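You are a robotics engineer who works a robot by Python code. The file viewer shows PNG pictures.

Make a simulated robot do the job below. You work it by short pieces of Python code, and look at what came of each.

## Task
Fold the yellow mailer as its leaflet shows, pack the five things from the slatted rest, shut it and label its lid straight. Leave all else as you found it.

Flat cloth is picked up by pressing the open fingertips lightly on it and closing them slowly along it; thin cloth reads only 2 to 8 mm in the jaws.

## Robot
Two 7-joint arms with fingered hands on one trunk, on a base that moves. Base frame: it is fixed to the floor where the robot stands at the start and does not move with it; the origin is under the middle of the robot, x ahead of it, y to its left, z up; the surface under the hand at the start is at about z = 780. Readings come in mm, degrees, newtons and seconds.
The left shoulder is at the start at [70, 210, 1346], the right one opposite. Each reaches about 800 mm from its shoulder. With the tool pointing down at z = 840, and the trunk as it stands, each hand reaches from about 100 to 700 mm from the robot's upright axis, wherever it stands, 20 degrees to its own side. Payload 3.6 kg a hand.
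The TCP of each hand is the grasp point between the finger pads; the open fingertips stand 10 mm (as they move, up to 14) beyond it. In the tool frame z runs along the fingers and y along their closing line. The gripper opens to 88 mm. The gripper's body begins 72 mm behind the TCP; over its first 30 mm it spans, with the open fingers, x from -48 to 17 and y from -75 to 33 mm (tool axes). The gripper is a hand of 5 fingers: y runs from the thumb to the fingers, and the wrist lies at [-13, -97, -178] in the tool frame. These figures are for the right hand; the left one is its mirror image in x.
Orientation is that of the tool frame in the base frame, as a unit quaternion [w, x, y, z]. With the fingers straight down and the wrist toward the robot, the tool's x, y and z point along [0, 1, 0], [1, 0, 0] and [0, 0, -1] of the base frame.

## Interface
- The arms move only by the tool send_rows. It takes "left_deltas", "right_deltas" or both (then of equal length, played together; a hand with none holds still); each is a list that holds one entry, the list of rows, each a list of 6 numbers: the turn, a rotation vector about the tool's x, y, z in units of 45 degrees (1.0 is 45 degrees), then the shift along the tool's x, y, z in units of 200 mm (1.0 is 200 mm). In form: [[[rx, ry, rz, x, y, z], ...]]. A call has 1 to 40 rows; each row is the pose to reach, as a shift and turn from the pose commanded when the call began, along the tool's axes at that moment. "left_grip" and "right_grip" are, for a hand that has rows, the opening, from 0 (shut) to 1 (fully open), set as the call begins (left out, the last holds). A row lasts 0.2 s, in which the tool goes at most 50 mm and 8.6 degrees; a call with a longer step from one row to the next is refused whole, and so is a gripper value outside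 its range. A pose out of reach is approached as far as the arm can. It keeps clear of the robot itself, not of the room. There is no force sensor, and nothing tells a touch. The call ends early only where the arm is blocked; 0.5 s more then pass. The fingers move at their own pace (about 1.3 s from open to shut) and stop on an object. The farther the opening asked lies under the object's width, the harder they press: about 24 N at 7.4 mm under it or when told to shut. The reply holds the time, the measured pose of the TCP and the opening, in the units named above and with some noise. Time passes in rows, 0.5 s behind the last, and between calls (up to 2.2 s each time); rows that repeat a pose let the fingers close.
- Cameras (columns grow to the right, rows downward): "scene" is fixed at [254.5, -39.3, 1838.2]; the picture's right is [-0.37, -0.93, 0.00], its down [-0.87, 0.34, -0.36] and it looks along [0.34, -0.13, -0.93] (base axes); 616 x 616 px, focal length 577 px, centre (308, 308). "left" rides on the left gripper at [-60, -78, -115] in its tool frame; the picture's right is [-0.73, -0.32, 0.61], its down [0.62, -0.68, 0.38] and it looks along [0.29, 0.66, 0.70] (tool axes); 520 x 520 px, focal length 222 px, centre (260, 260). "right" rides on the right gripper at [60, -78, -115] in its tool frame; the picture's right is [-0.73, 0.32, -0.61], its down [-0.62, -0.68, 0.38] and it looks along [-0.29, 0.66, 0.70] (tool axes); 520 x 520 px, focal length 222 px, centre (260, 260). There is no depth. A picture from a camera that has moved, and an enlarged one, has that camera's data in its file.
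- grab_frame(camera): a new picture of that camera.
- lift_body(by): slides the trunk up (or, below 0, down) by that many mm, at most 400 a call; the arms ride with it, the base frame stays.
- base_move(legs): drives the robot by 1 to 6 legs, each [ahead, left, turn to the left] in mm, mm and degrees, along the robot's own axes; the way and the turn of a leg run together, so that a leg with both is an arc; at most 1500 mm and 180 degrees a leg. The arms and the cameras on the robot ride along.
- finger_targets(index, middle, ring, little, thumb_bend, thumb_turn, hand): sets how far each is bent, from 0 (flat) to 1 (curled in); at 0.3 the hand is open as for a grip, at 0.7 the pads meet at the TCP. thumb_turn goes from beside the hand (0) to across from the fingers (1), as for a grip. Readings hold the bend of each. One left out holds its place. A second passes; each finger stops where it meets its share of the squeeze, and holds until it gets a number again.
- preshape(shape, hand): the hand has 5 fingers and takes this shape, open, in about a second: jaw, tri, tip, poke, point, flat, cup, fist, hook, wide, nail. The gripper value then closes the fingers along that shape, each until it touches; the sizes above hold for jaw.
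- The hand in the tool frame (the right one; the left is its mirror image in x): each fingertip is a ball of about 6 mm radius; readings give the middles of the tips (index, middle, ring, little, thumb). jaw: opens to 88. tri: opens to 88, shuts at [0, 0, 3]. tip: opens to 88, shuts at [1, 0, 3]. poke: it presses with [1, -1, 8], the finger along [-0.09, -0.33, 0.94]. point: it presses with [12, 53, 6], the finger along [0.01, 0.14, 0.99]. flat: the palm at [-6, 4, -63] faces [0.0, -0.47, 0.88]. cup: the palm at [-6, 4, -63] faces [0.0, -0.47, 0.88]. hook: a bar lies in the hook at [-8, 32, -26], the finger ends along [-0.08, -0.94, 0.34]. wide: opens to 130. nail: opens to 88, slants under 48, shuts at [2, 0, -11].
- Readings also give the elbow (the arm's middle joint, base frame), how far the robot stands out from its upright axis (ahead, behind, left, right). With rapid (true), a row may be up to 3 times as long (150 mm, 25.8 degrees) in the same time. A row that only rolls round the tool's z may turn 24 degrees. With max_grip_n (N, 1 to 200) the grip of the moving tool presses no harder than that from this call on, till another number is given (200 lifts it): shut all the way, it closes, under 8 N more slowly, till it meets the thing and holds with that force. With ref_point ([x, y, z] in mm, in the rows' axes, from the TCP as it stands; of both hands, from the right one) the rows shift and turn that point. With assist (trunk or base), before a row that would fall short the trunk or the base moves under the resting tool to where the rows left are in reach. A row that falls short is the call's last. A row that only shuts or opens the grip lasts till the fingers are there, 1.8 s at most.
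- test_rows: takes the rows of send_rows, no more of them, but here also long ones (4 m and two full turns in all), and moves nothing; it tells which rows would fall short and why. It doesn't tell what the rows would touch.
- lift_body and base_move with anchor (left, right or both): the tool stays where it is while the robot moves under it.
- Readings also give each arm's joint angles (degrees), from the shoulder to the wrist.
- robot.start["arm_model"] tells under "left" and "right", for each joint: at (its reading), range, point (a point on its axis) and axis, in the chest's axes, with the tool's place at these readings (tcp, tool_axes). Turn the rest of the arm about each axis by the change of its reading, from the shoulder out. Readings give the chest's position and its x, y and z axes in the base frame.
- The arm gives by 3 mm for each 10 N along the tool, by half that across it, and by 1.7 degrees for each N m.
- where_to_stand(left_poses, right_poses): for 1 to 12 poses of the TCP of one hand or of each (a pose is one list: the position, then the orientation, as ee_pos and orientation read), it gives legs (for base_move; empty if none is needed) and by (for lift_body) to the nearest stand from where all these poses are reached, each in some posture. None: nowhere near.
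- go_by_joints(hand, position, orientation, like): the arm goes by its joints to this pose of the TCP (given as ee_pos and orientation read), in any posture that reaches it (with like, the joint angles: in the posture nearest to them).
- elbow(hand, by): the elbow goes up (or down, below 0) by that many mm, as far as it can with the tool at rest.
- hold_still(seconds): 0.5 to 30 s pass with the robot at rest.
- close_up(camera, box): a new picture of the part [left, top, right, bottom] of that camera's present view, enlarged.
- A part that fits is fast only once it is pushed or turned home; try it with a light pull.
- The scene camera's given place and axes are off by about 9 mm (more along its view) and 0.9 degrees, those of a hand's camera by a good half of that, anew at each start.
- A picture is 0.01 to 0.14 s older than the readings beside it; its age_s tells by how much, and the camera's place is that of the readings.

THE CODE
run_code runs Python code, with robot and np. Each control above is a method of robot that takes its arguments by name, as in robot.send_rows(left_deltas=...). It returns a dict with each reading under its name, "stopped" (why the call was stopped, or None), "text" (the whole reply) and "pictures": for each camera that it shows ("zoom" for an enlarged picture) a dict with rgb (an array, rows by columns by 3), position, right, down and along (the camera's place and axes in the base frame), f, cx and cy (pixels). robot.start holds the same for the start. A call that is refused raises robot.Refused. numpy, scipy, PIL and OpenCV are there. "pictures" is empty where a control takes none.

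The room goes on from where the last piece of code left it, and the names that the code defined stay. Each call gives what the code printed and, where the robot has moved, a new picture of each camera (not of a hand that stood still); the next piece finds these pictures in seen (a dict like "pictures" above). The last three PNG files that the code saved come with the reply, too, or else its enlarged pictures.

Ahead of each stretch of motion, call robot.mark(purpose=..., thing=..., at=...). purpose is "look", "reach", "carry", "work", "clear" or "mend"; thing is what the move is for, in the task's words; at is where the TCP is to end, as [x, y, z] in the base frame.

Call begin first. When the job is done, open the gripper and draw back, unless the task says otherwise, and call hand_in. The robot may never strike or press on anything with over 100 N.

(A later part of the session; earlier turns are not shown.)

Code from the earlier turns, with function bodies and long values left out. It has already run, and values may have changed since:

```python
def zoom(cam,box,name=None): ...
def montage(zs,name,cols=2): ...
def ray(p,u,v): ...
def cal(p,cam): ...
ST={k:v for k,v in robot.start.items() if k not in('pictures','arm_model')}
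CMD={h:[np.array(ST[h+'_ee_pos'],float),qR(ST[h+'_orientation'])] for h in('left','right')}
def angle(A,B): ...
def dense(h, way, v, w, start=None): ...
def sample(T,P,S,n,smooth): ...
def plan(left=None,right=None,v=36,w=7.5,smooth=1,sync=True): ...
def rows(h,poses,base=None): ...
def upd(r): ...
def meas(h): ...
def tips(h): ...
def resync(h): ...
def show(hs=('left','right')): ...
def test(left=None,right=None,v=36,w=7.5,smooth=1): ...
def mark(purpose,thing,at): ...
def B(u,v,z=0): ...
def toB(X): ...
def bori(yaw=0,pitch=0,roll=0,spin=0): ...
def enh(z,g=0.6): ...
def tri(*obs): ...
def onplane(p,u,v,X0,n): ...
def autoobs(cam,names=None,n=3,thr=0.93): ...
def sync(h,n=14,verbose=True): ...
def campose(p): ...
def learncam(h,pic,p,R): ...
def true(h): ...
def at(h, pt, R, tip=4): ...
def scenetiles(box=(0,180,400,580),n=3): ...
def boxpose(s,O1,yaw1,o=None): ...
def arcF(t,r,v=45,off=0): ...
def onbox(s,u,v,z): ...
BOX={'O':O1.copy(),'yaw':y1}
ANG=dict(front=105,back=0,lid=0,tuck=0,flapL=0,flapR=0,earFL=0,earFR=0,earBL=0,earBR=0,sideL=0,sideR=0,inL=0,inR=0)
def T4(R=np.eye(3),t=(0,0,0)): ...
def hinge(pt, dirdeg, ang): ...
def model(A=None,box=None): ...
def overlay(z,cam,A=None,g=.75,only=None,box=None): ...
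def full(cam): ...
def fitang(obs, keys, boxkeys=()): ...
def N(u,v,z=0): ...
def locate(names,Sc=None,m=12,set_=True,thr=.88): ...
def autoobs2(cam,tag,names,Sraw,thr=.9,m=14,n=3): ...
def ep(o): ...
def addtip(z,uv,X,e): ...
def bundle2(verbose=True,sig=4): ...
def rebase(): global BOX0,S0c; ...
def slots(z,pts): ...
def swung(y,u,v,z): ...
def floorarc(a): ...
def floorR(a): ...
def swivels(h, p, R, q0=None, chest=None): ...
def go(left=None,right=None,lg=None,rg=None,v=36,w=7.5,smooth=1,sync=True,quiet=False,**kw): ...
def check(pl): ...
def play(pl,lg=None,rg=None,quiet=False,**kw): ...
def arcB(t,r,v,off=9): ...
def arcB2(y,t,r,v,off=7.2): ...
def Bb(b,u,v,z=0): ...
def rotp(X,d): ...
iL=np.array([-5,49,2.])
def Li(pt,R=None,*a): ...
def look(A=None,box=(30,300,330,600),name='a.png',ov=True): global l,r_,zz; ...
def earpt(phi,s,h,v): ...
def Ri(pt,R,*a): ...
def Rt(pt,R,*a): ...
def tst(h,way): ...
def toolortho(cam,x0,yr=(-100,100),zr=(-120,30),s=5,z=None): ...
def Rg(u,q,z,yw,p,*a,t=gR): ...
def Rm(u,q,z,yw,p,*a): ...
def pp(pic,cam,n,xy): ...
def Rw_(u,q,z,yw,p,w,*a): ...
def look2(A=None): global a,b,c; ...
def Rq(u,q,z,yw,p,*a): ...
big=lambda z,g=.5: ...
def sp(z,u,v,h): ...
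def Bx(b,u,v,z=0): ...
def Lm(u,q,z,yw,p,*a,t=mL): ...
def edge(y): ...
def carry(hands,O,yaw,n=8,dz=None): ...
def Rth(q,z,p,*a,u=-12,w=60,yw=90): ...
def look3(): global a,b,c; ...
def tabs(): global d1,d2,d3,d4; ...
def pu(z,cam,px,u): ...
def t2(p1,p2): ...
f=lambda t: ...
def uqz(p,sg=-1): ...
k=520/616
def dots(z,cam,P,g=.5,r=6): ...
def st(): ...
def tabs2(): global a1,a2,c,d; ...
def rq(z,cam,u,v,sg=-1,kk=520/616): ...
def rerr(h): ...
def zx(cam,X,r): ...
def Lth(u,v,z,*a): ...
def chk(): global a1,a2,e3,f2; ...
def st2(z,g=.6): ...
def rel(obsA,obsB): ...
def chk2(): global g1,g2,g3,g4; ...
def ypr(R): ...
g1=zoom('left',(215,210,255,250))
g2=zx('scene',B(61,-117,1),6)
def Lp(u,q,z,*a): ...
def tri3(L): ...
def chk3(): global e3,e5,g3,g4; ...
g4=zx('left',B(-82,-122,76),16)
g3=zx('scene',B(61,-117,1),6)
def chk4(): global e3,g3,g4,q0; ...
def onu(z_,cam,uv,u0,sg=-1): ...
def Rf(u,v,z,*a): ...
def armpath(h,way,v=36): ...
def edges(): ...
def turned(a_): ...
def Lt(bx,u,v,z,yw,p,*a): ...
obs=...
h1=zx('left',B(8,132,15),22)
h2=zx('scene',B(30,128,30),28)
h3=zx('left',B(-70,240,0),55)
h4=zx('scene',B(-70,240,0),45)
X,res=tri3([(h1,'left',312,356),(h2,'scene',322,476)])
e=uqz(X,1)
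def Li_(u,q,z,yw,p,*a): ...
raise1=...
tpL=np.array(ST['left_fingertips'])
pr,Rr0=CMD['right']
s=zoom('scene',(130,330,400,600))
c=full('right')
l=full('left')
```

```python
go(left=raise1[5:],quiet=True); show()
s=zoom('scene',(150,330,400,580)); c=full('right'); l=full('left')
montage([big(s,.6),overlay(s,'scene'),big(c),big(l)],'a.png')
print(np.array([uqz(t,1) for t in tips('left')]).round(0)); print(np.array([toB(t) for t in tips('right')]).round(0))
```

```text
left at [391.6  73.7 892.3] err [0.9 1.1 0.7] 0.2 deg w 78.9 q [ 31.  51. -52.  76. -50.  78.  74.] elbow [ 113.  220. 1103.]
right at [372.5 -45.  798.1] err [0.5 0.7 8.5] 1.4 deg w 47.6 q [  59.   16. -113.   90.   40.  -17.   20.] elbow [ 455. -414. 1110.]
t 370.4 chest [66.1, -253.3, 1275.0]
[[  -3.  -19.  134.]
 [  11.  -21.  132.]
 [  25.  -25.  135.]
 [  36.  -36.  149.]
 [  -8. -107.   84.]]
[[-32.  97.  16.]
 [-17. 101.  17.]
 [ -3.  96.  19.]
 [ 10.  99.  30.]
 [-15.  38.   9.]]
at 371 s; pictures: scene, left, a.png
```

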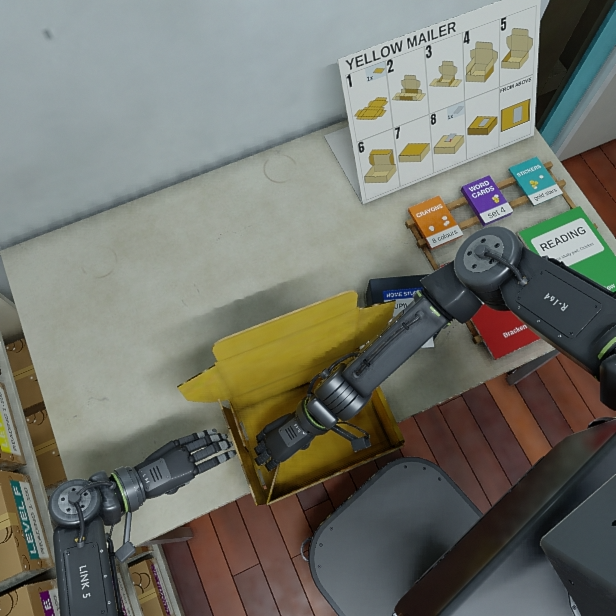

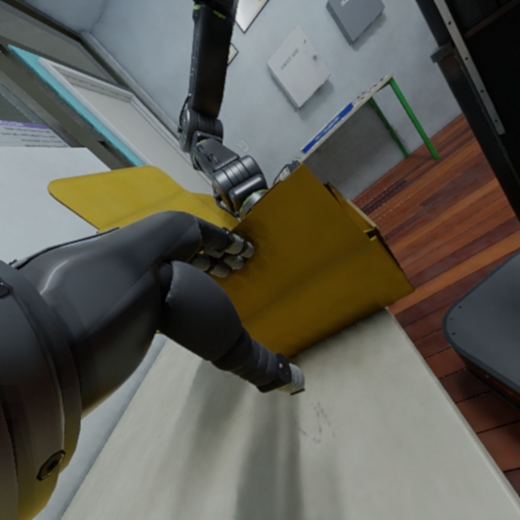

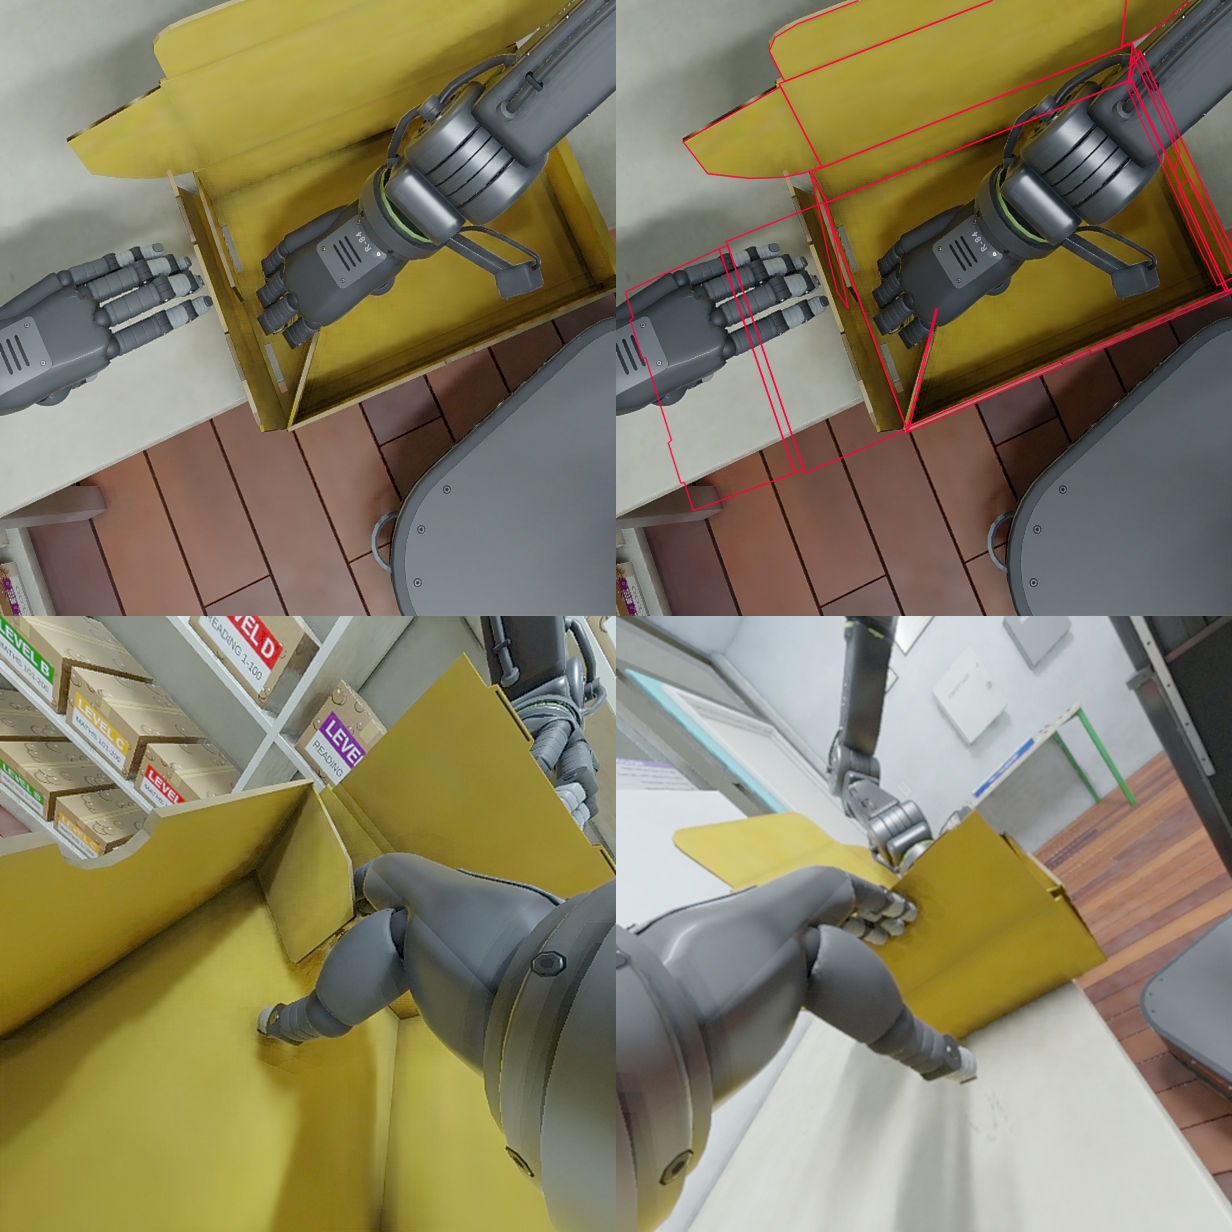

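```python
pr,Rr0=CMD['right']; R0_=bori(88,2)
pin=[(pr+[0,0,.5],Rr0,.06),(pr+[0,0,14],Rr0,12),(pr+[0,0,72],Rr0,30),(B(8,5,80),bori(89,6)),(B(14,-32,30),R0_,26),(B(14,-32,11),R0_,10),(B(14,-32,0),R0_,5)]
back=[Li_(-12,-42,128,76,31,22),Li_(-32,-72,112,60,33,22),Li_(-42,-88,94,50,35,20)]
tst('right',pin)
mark('work','yellow mailer: pin the floor for the left inner wall',pin[-1][0])
go(left=back,right=pin,sync=False,quiet=True); show()
s=zoom('scene',(150,330,400,580)); c=full('right'); l=full('left')
montage([big(s,.6),overlay(s,'scene'),big(c),big(l)],'a.png')
```

```text
21 1 ['every row is in reach']
left at [329.  131.7 848.6] err [-0.6 -0.2 -1.3] 0.2 deg w 80.0 q [ -0.  65. -39.  84. -21.  52.  56.] elbow [   1.  231. 1128.]
right at [ 406.2 -147.2  792.6] err [-1.7  0.4 10.2] 1.1 deg w 59.7 q [  56.   33. -109.  102.   31.  -28.   28.] elbow [ 447. -500. 1110.]
t 377.6 chest [63.6, -251.8, 1274.1]
at 378 s; pictures: scene, right, left, a.png
```

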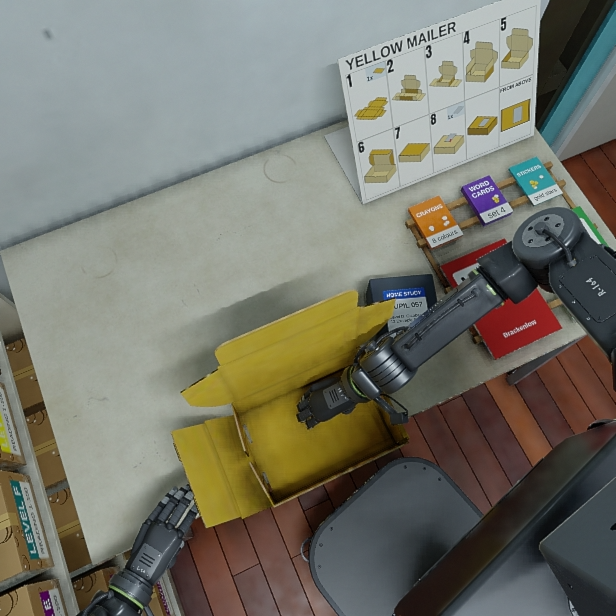

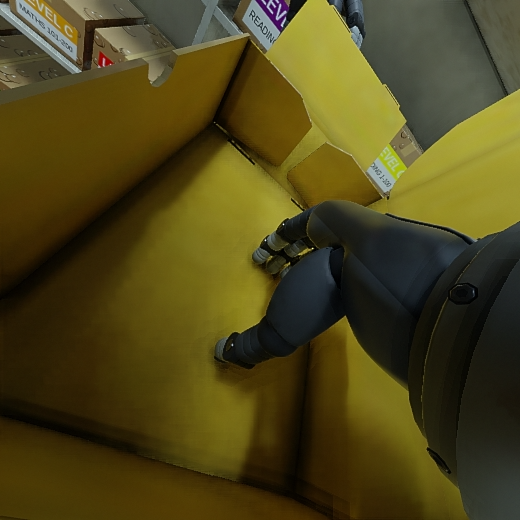

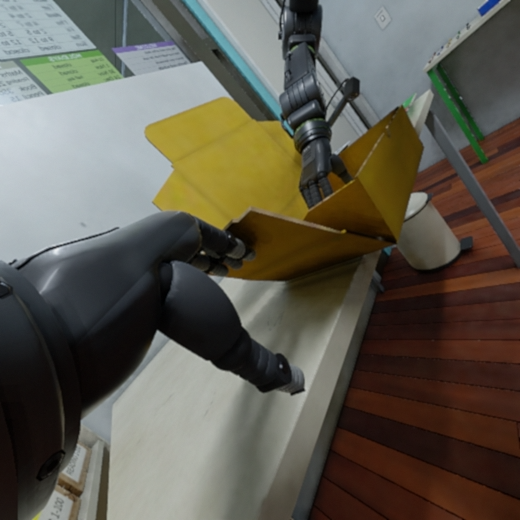

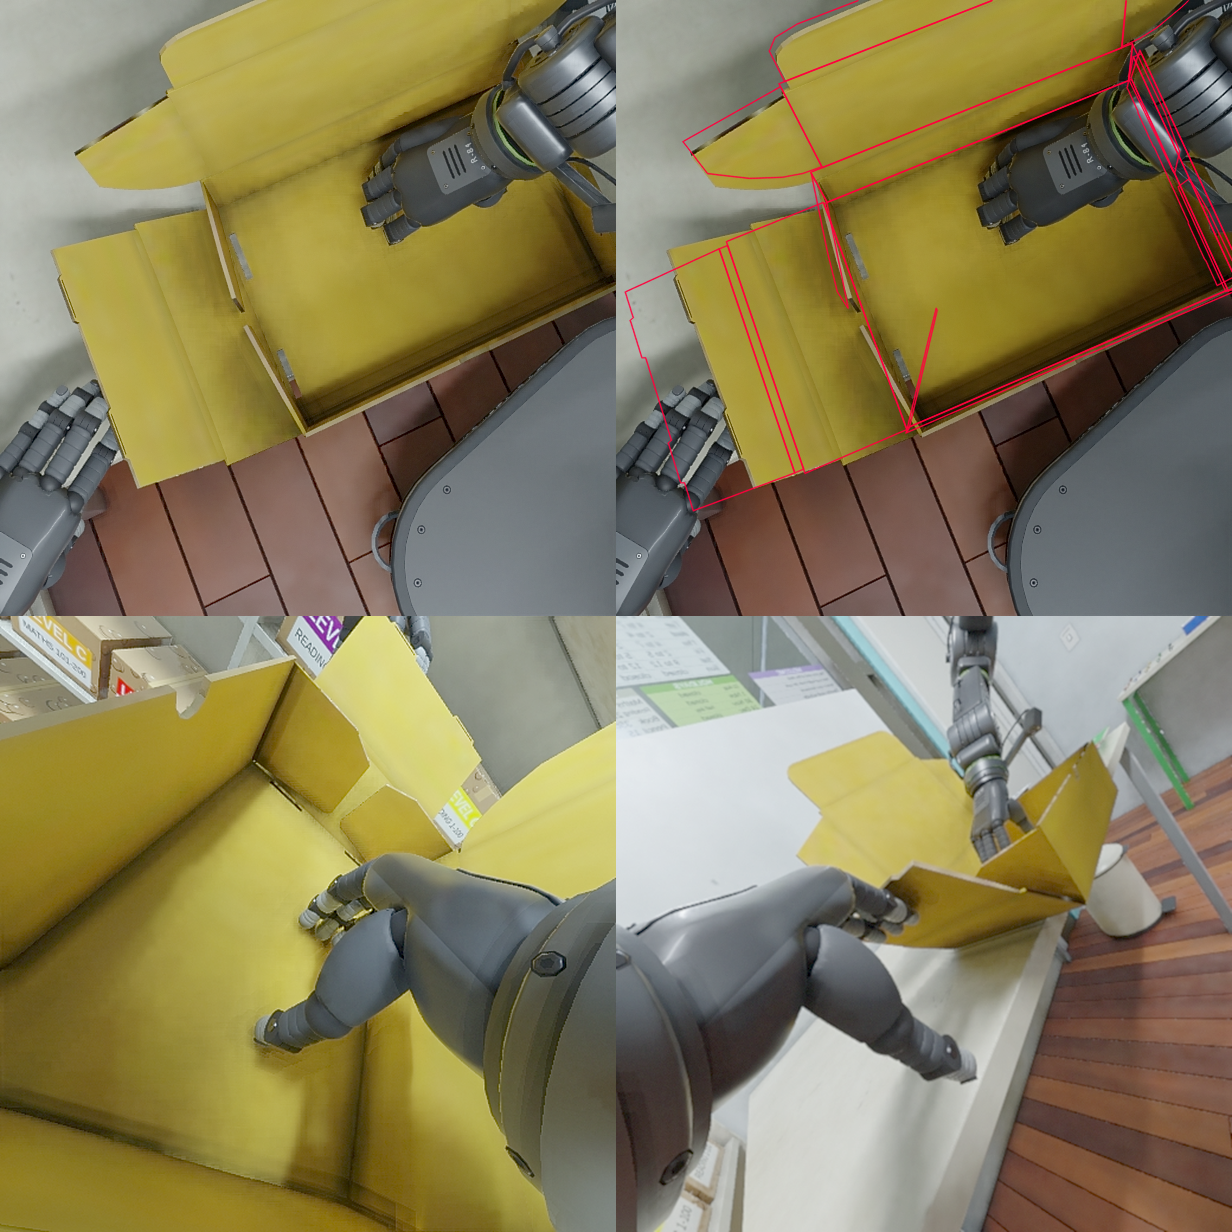

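```python
h1=zoom('right',(20,380,320,520)); h2=zx('scene',B(-45,-128,0),20); b=zoom('scene',(215,395,335,515)); h3=zoom('right',(190,20,410,240))
montage([st2(h1,.5) if h1['rgb'].shape[0]==h1['rgb'].shape[1] else enh(h1,.4),st2(h2),big(b,.6),big(h3,.5)],'a.png'); print(h1['rgb'].shape)
```

```text
(520, 520, 3)
at 380 s; pictures: a.png
```

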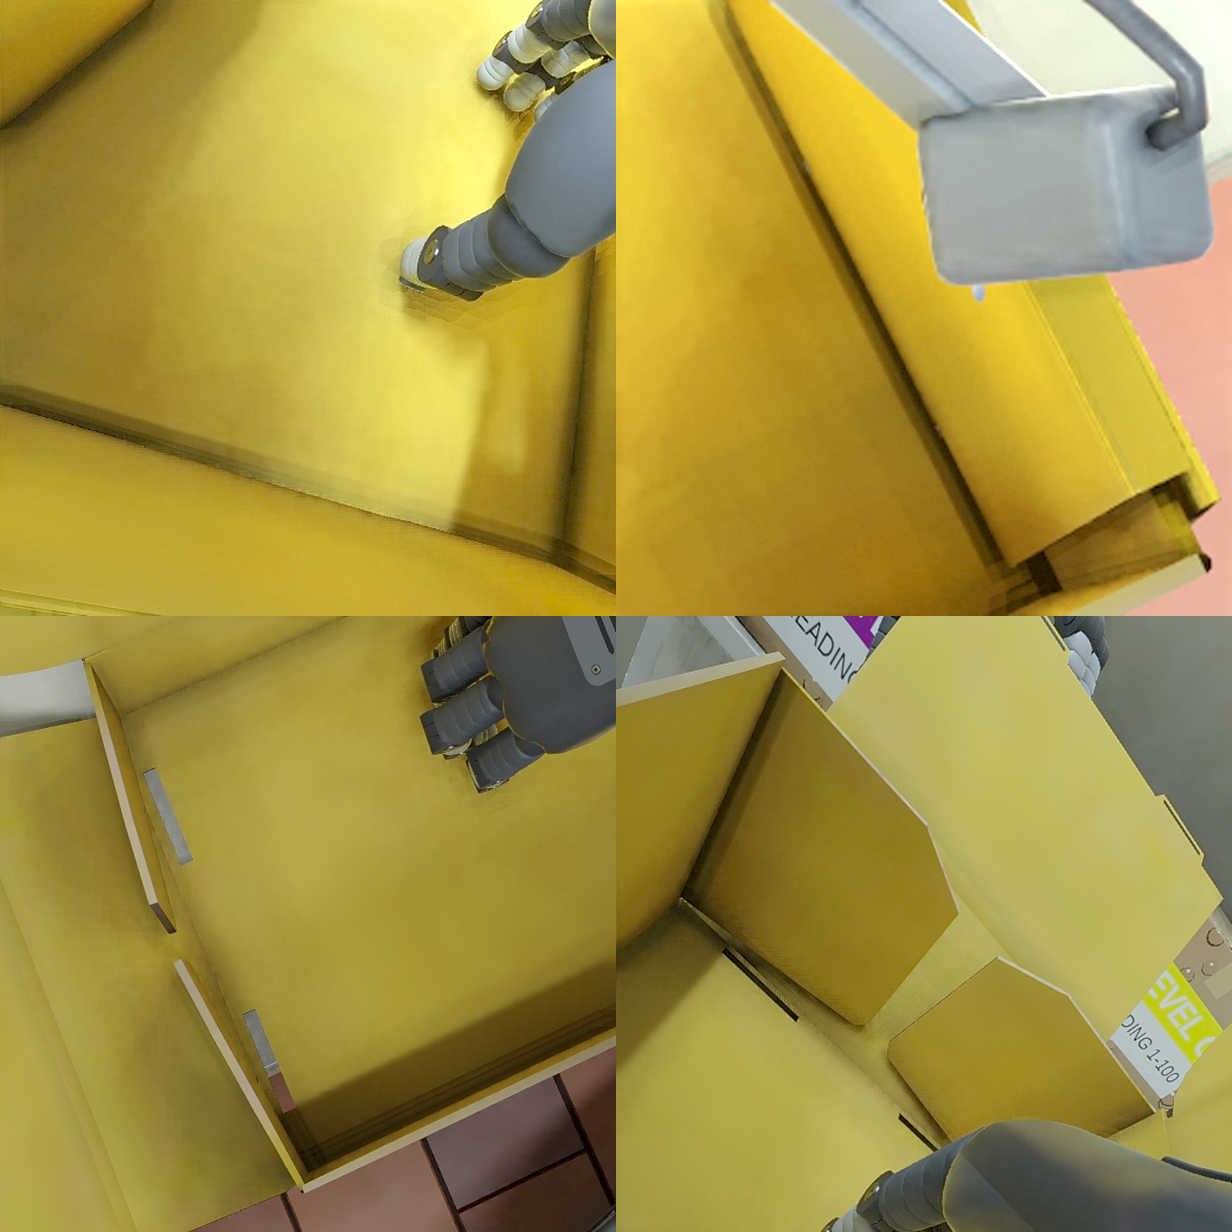

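```python
obs=[(b,'scene',(168,200),'floor',(45,119)),(b,'scene',(250,396),'floor',(-27.4,119)),(b,'scene',(303,575),'front',(75.5,-122,-1.2)),(b,'scene',(84,42),'back',(75,122,-1.2)),
(h2,'scene',(603,503),'sideR',(75.5,-86,-1.2)),(h2,'scene',(594,570),'front',(75.5,122,-1.2)),(s,'scene',(76,153),'flapL',(66.5,-136)),
(h3,'right',((723-616)*k,(950-616)*k),'floor',(-62.6,116.8)),(h3,'right',((797-616)*k,(1021-616)*k),'floor',(-27.4,116.8))]
fitang(obs,['front','back','sideR'],['x','y','yaw']); edges()
def Lw(u,q,z,yw,p,w,*a): return Lm(u,q,z,yw,p,*a,t=np.array([9.3,w/2+6,3.]))
up=[Li_(-32,-76,110,60,33,22),Li_(-12,-42,128,76,30,22),Lw(12,-5,133,86,27,82,20)]
r1=[Lw(12,24,128,88,27,70,14),Lw(12,46,110,89,28,62,14),Lw(12,57,86,90,24,60,12)]
r2=[Lw(12,55,62,90,16,52,10)]
r3=[Lw(12,38,36,90,11,36,9)]
tst('left',up+r1+r2+r3)
for o in armpath('left',up+r1+r2+r3)[::2]: print(o[0].round(),round(o[1],1),round(o[2],1),'elbow',o[3].round(),'wrist',o[4].round())
for (p,R,*_),w_ in zip(up[2:]+r1+r2+r3,(82,70,62,60,52,36)): print(uqz(p,1).round(0),uqz(p+R@np.array([0,-w_/2-6,2]),1).round(0))
```

```text
{'front': 86.6, 'back': 84.0, 'sideR': 89.8} {'O': array([ 391.2, -120.7,  782.4]), 'yaw': np.float64(1.9537828004703832), 'tilt': 0, 'roll': 0} res [1.8 1.4 0.2 0.9 1.1 0.3 1.4 2.4 2.5]
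{-124: -44, 0: -44, 124: -44, 260: -46, 290: -46}
18 1 ['every row is in reach']
[  3.  65. -41.  85. -25.  53.  59.] 0.0 0.0 elbow [   8.  236. 1130.] wrist [235. 278. 951.]
[ 18.  62. -48.  85. -38.  61.  70.] 0.0 0.0 elbow [  46.  239. 1127.] wrist [299. 266. 982.]
[ 30.  57. -56.  84. -47.  68.  76.] 0.0 0.0 elbow [  89.  235. 1121.] wrist [ 356.  239. 1002.]
[ 37.  54. -63.  86. -49.  67.  78.] 0.0 0.0 elbow [ 114.  232. 1123.] wrist [ 383.  206. 1010.]
[ 38.  52. -66.  87. -50.  65.  79.] 0.0 0.0 elbow [ 123.  227. 1118.] wrist [ 390.  181. 1005.]
[ 37.  49. -67.  86. -51.  63.  79.] 0.0 0.0 elbow [ 132.  217. 1106.] wrist [394. 160. 989.]
[ 38.  47. -70.  86. -56.  61.  81.] 0.0 0.0 elbow [ 140.  212. 1101.] wrist [397. 141. 980.]
[ 40.  47. -74.  88. -64.  56.  87.] 0.0 0.0 elbow [ 147.  211. 1104.] wrist [398. 123. 982.]
[ 41.  46. -76.  87. -68.  55.  89.] 0.0 0.0 elbow [ 151.  209. 1103.] wrist [398. 120. 975.]
[ -0. -47. 114.] [ -3. -88.  91.]
[  1. -14. 112.] [  0. -49.  92.]
[ 2. 12. 95.] [  2. -20.  76.]
[ 3. 23. 74.] [ 3. -9. 58.]
[ 3. 23. 56.] [ 3. -7. 45.]
[ 3. 14. 34.] [ 3. -9. 28.]
at 382 s; pictures: scene
```

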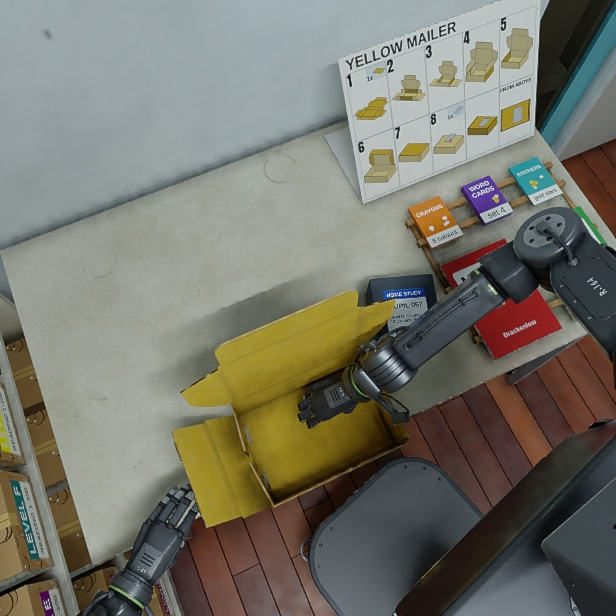

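```python
U=30
up=[Lw(-22,-80,108,60,33,62,22),Lw(0,-44,127,76,30,60,22),Lw(22,-5,133,86,27,60,20)]
r1=[Lw(U,24,128,88,27,60,14),Lw(U,47,110,89,28,60,14),Lw(U,58,86,90,24,60,12)]
mark('work','yellow mailer: left side wall up, inner wall over',r1[-1][0])
go(left=up+r1,lg=.68,max_grip_n=12,quiet=True); st()
print(np.array([uqz(t,1) for t in tips('left')]).round(0))
def lk():
    global b,c,l,s
    b=zoom('scene',(205,385,335,515)); c=zoom('right',(170,10,430,270)); l=zoom('left',(130,130,470,470)); s=zoom('scene',(150,300,430,580))
    montage([big(b,.6),big(c,.5),big(l,.5),overlay(s,'scene')],'a.png')
ANG.update(sideL=90,inL=90,earFL=90,earBL=90); lk()
```

```text
right uqz [14.7 94.9 10.2] cmd [15.8 97.1  0. ] w 59.1 tips y [ 34.9  34.7  35.9  37.5 -36.3] ang 1.5
left uqz [20.4 23.  75.1] cmd [20.7 23.9 74.1] w 60.3 tips y [ 36.6  37.3  37.1  38.3 -36.4] ang 0.4
[[ 16.  58.  87.]
 [ 29.  58.  88.]
 [ 43.  57.  91.]
 [ 57.  53. 102.]
 [ 21.  -9.  58.]]
at 386 s; pictures: scene, left, a.png
```

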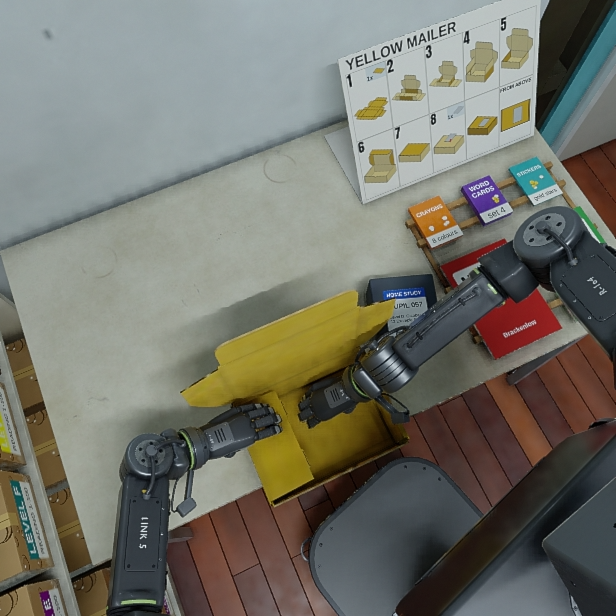

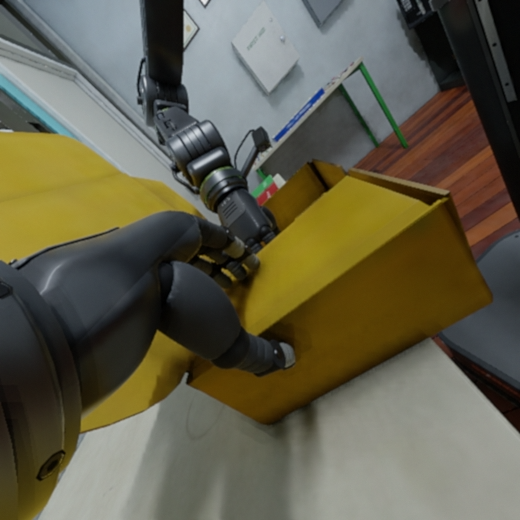

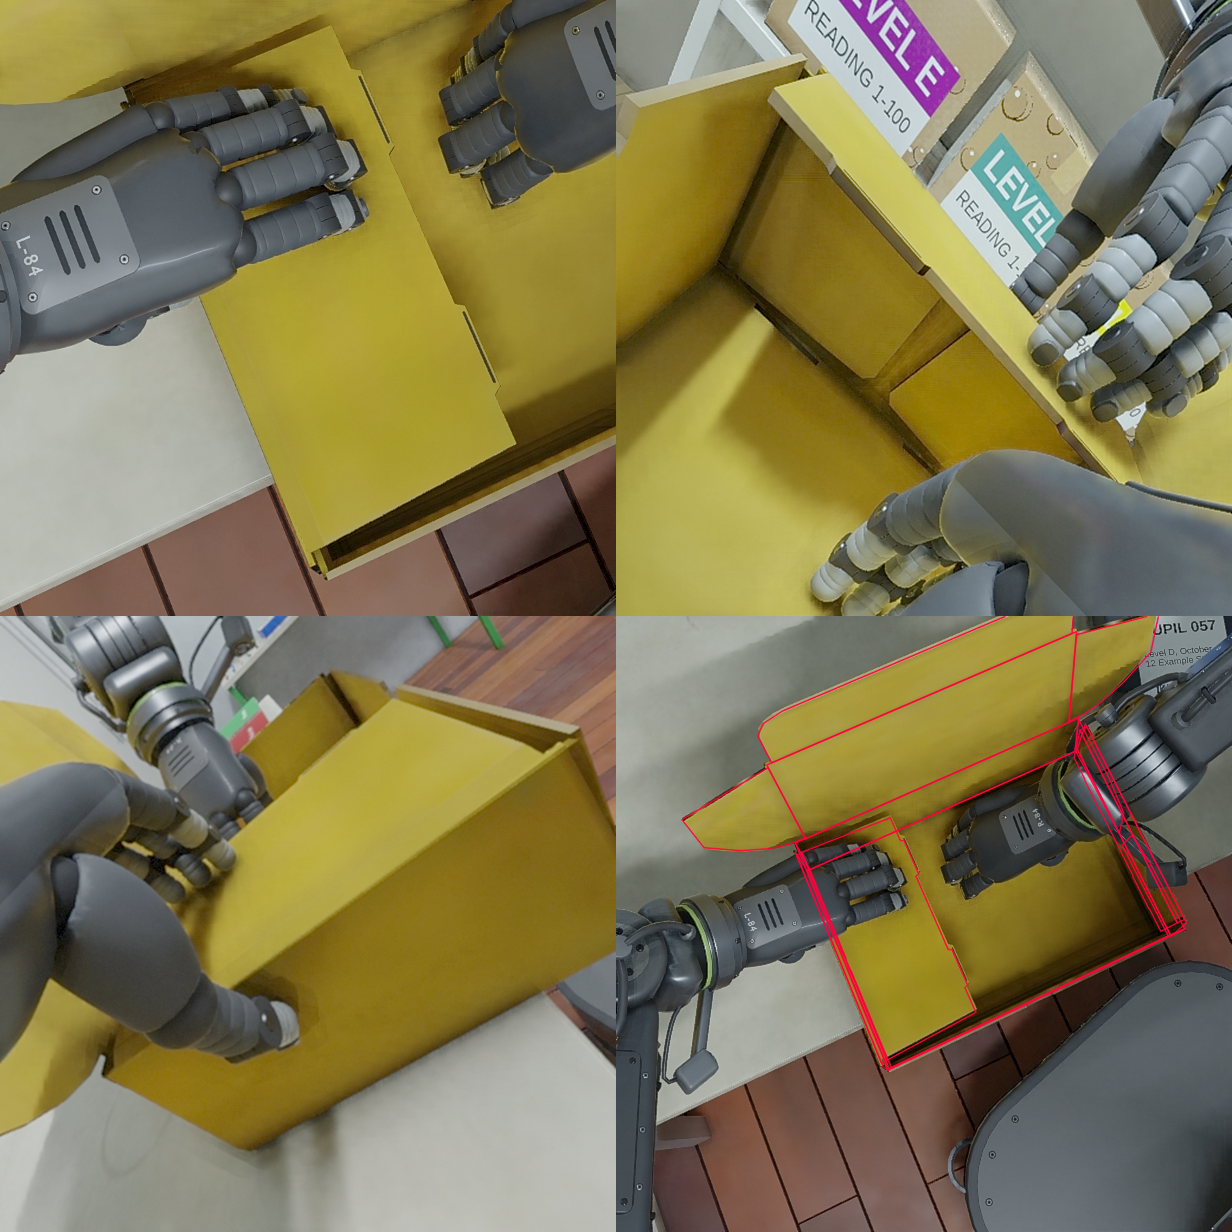

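```python
def Lq(u,q,z,yw,p,*a): return (B(u,124.5-q,z),bori(-yw,p),*a)
mark('work','yellow mailer: roll left inner wall in',Lq(U-9,-1,21,90,9)[0])
go(left=[Lw(U,55,62,90,16,52,11)],lg=.58,quiet=True); st()
go(left=[Lw(U,39,37,90,11,35,9)],lg=.40,quiet=True); st()
go(left=[Lw(U,22,25,90,9,25,7)],lg=.28,quiet=True); st()
print(np.array([uqz(t,1) for t in tips('left')]).round(0))
def lk2():
    global g1,g2,g3,g4
    g1=zx('right',B(-45,119,2),22); g2=zx('right',B(45,119,2),22); g3=zx('left',B(-82,122,76),20); g4=zx('scene',B(-45,118,40),34)
    montage([st2(g1,.5),st2(g2,.5),st2(g3),st2(g4)],'a.png')
lk2()
```

```text
right uqz [14.6 94.7 10.2] cmd [15.8 97.1  0. ] w 59.1 tips y [ 34.9  34.7  35.9  37.5 -35.8] ang 1.6
left uqz [21.3 22.6 57. ] cmd [20.7 23.4 56.1] w 50.3 tips y [ 31.8  33.1  27.8  29.3 -31.5] ang 0.1
right uqz [14.7 94.8 10.3] cmd [15.8 97.1  0. ] w 59.1 tips y [ 34.9  34.7  35.9  37.5 -35.8] ang 1.3
left uqz [19.6 15.3 37.6] cmd [20.7 15.4 35.5] w 36.7 tips y [ 22.7  26.5  25.5  21.6 -23.5] ang 0.2
right uqz [14.8 94.4  9.3] cmd [15.8 97.1  0. ] w 58.7 tips y [ 34.9  36.9  35.9  37.5 -36.3] ang 1.1
left uqz [20.3  6.7 30.3] cmd [20.7  3.3 25.1] w 26.6 tips y [ 16.9  18.8  18.4  17.4 -14.3] ang 0.4
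[[15. 24. 30.]
 [29. 26. 32.]
 [44. 25. 34.]
 [56. 22. 44.]
 [20. -7. 27.]]
at 390 s; pictures: scene, left, a.png
```

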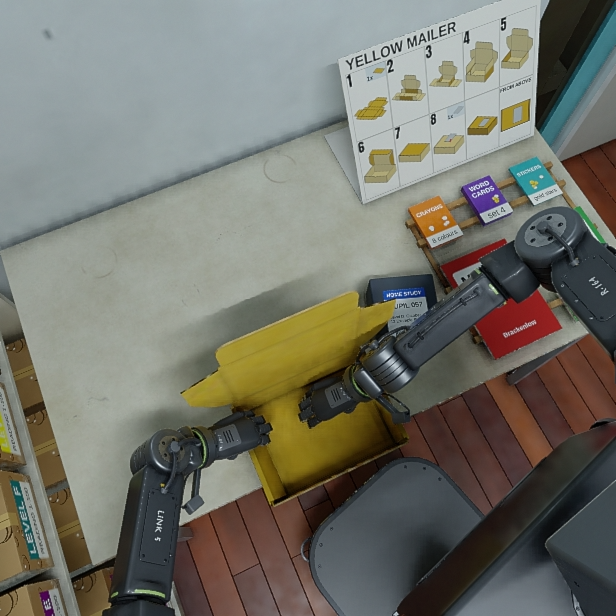

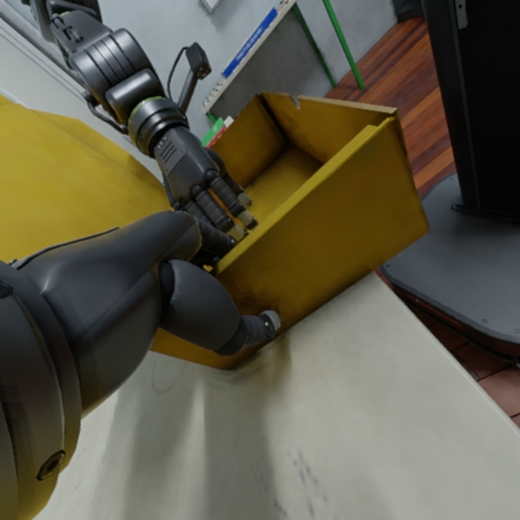

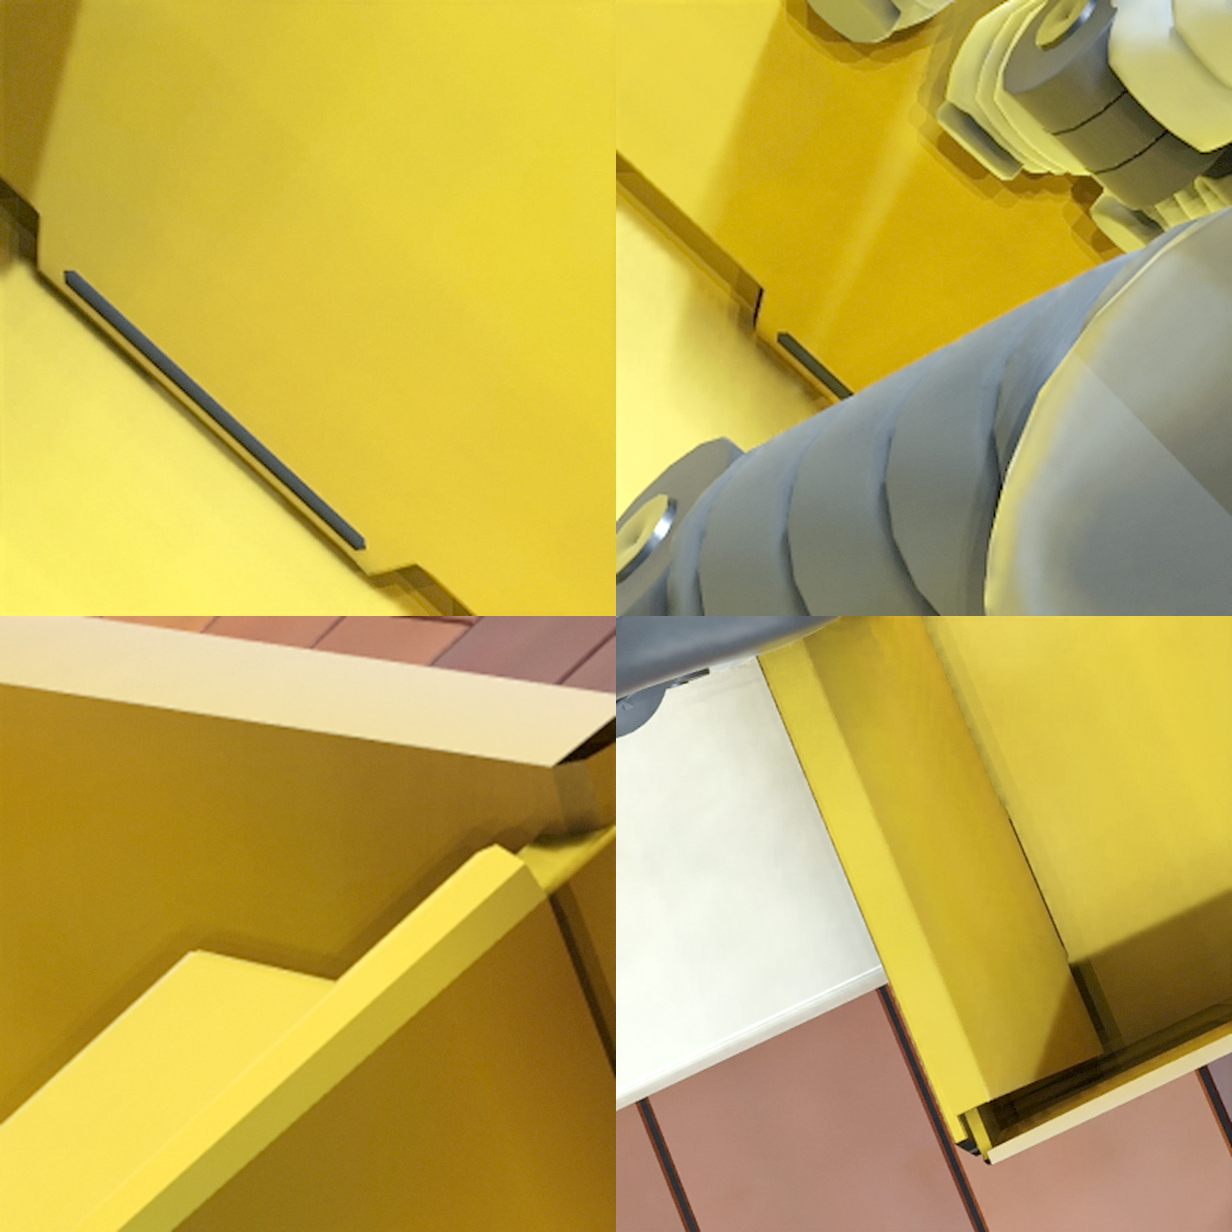

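```python
go(left=[Lq(U-9.5,3,30,90,11,1.6),Lq(U-9.5,-1,30,90,13,.6)],lg=0,max_grip_n=200,w=1,quiet=True); st()
print(np.array([uqz(t,1) for t in tips('left')]).round(0)); lk2()
```

```text
right uqz [15.7 96.2  9.8] cmd [15.8 97.1  0. ] w 60.7 tips y [ 34.9  36.5  35.9  37.5 -36.8] ang 1.2
left uqz [20.8 -0.2 29.5] cmd [20.5 -1.  30. ] w 8.1 tips y [ 9.3 10.6 11.2 12.3 -6.7] ang 0.2
[[16. 10. 29.]
 [28. 11. 30.]
 [43. 10. 33.]
 [57.  9. 42.]
 [19. -7. 27.]]
at 393 s; pictures: scene, left, a.png
```

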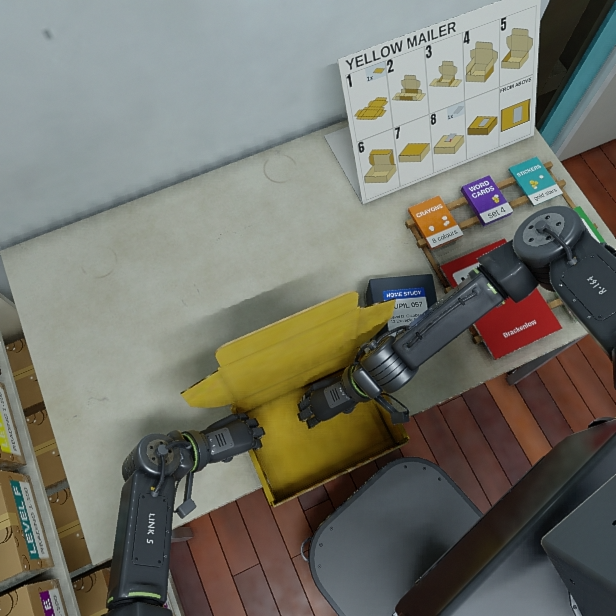

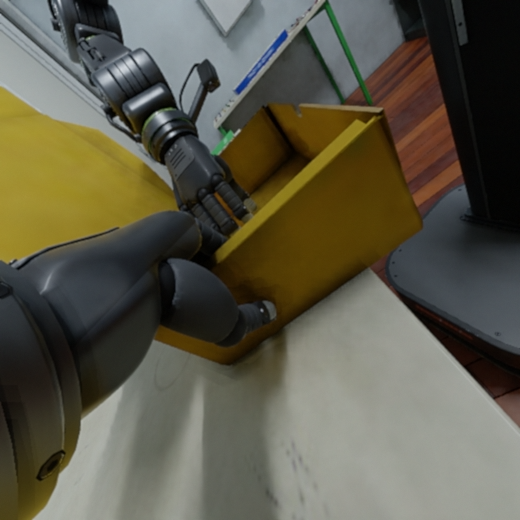

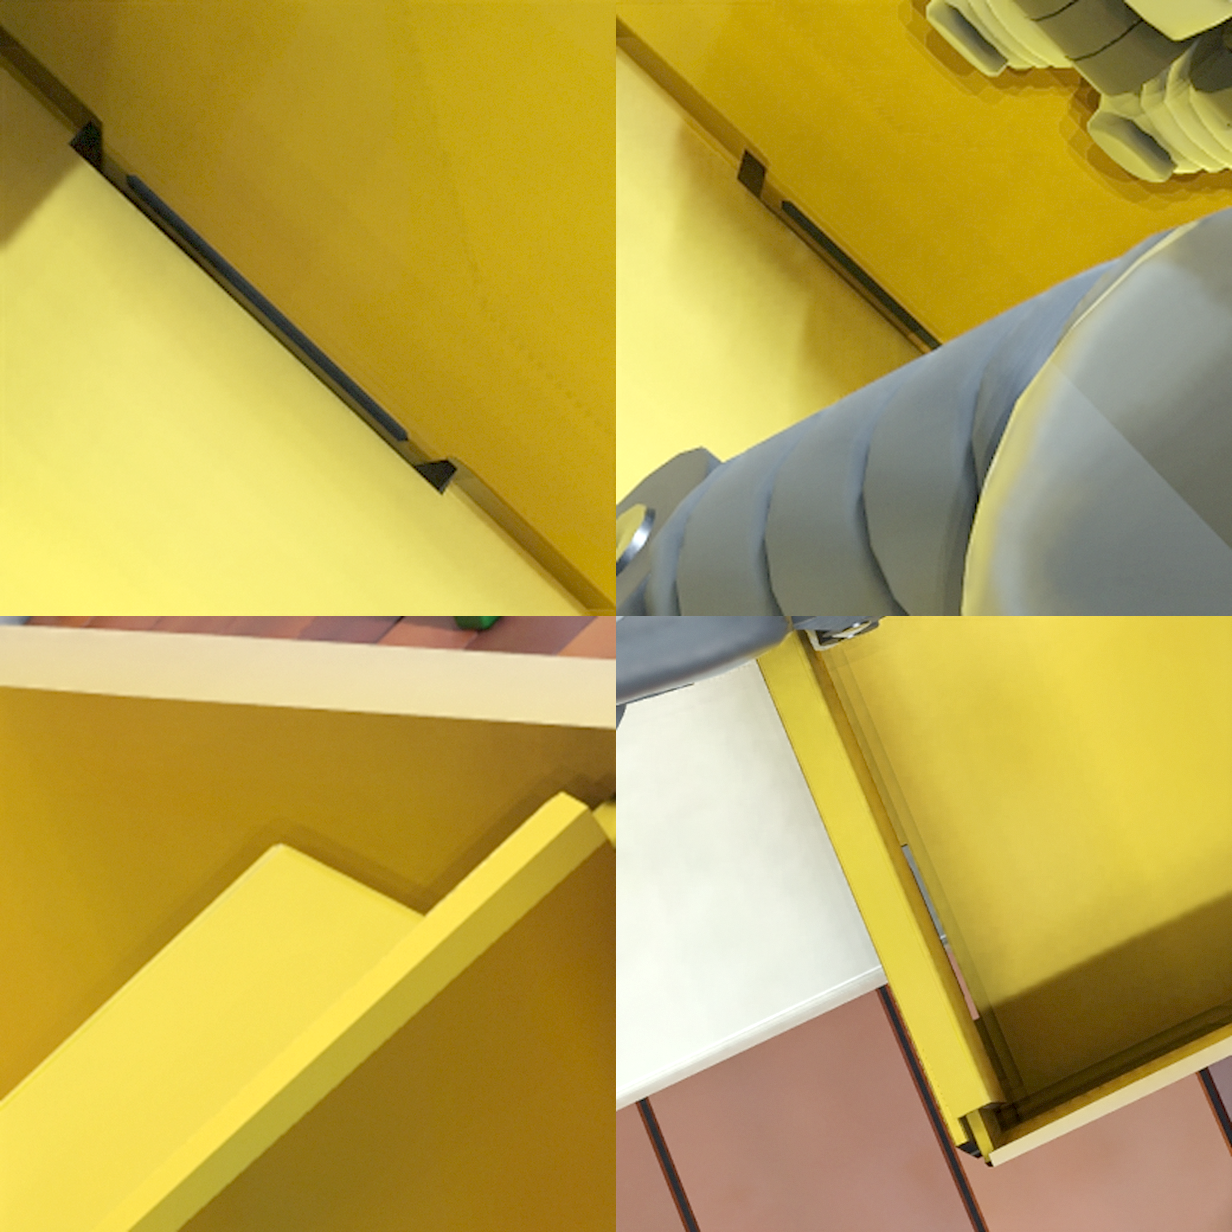

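```python
mark('work','yellow mailer: press left wall home',Lq(U-9.5,-1,20,90,4)[0])
g10=g1
go(left=[Lq(U-9.5,-.5,24,90,6,2),Lq(U-9.5,-.5,10,90,4,3)],w=2.5,quiet=True); st()
print(np.array([uqz(t,1) for t in tips('left')]).round(0),rerr('left')); lk2()
```

```text
right uqz [13.8 96.6 11.1] cmd [15.8 97.1  0. ] w 59.9 tips y [ 34.9  36.1  35.9  37.5 -36.5] ang 1.6
left uqz [22.2  0.2 24.4] cmd [20.5 -0.5 10. ] w 8.8 tips y [ 9.2 10.6 11.2 10.2 -5.6] ang 0.3
[[12. 10. 23.]
 [30. 11. 23.]
 [45. 11. 27.]
 [59.  9. 37.]
 [20. -5. 24.]] [-0.1 -0.3  0.1]
at 395 s; pictures: scene, left, a.png
```

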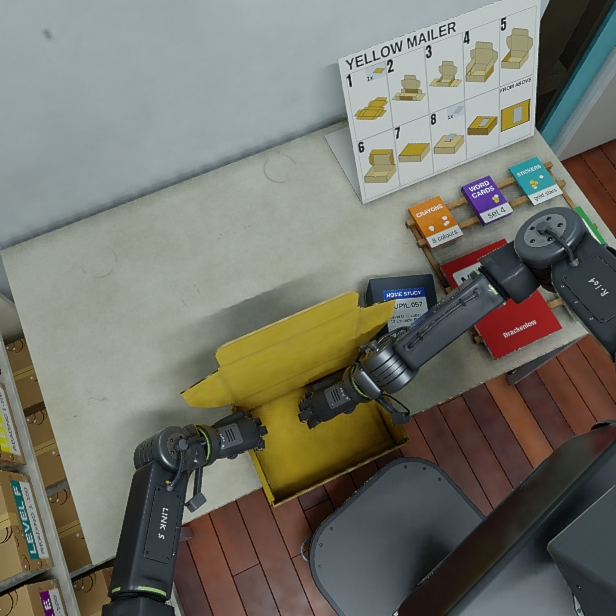

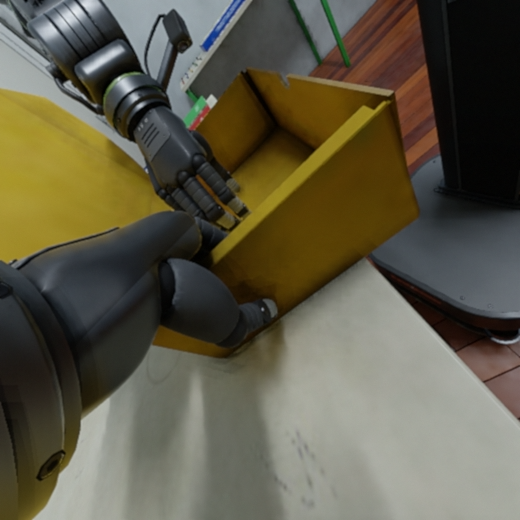

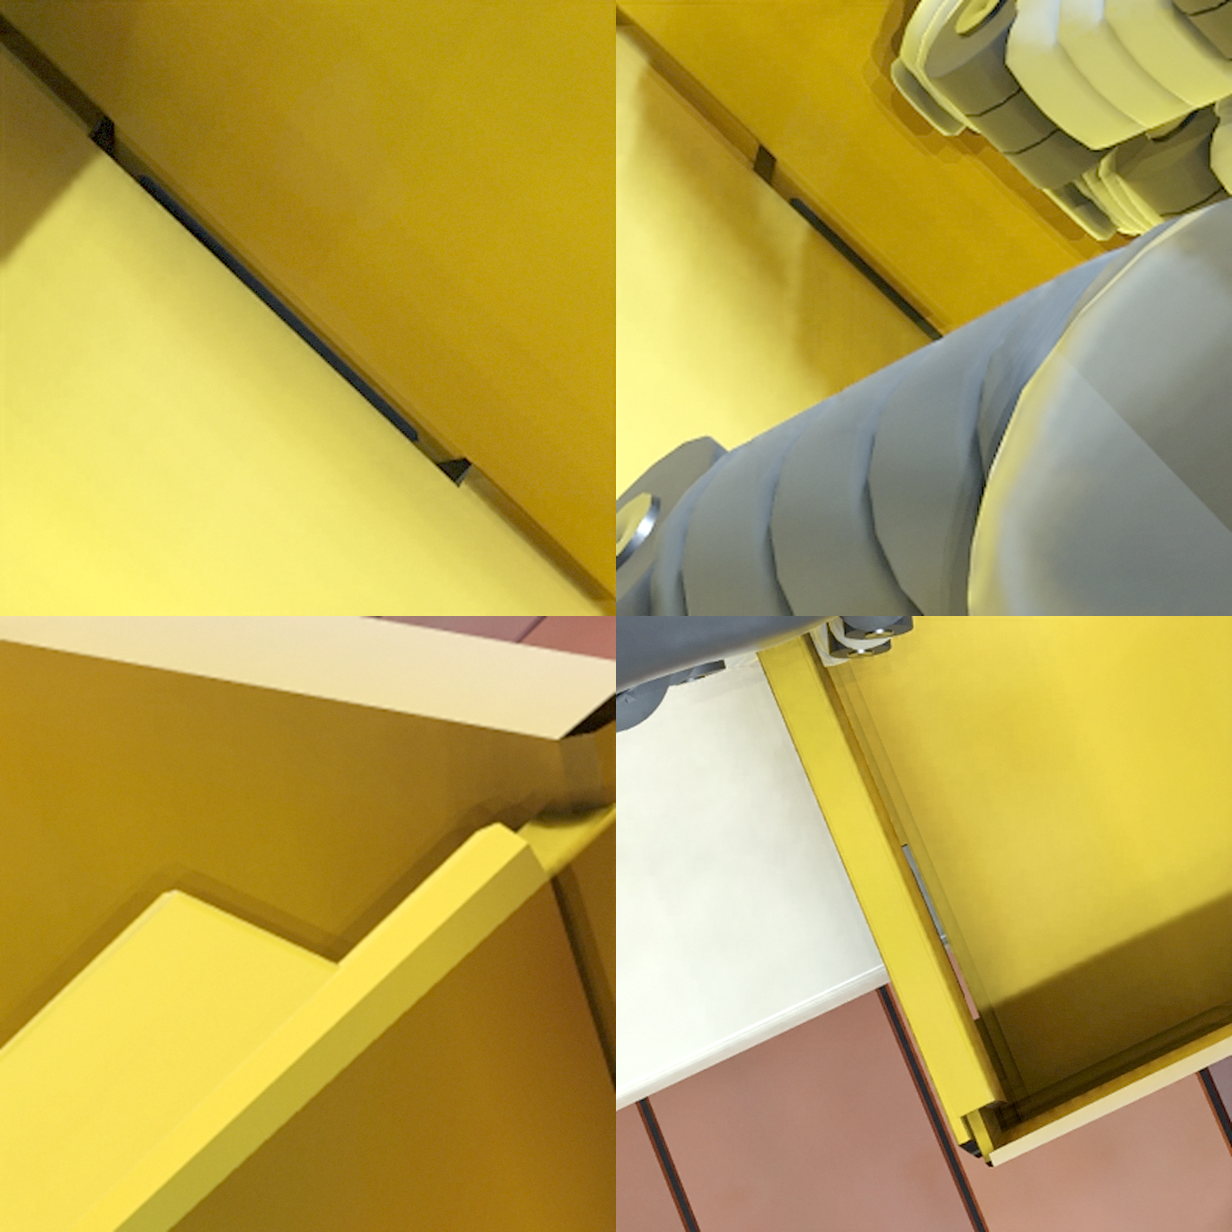

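```python
g11=g1
go(left=[Lq(U-9.5,0,9.8,90,4,.1),Lq(U-9.5,0,-2,90,3,2)],lg=0,max_grip_n=8,quiet=True); st(); print(rerr('left')); lk2()
```

```text
right uqz [13.9 96.6 11.3] cmd [15.8 97.1  0. ] w 60.5 tips y [ 34.9  36.1  35.9  37.5 -36.5] ang 1.2
left uqz [22.1 -0.1  9.4] cmd [20.5 -0.  -2. ] w 10.3 tips y [ 8.8 11.3 11.4  9.8 -8.1] ang 0.8
[-0.5 -0.5 -0.3]
at 398 s; pictures: scene, left, a.png
```

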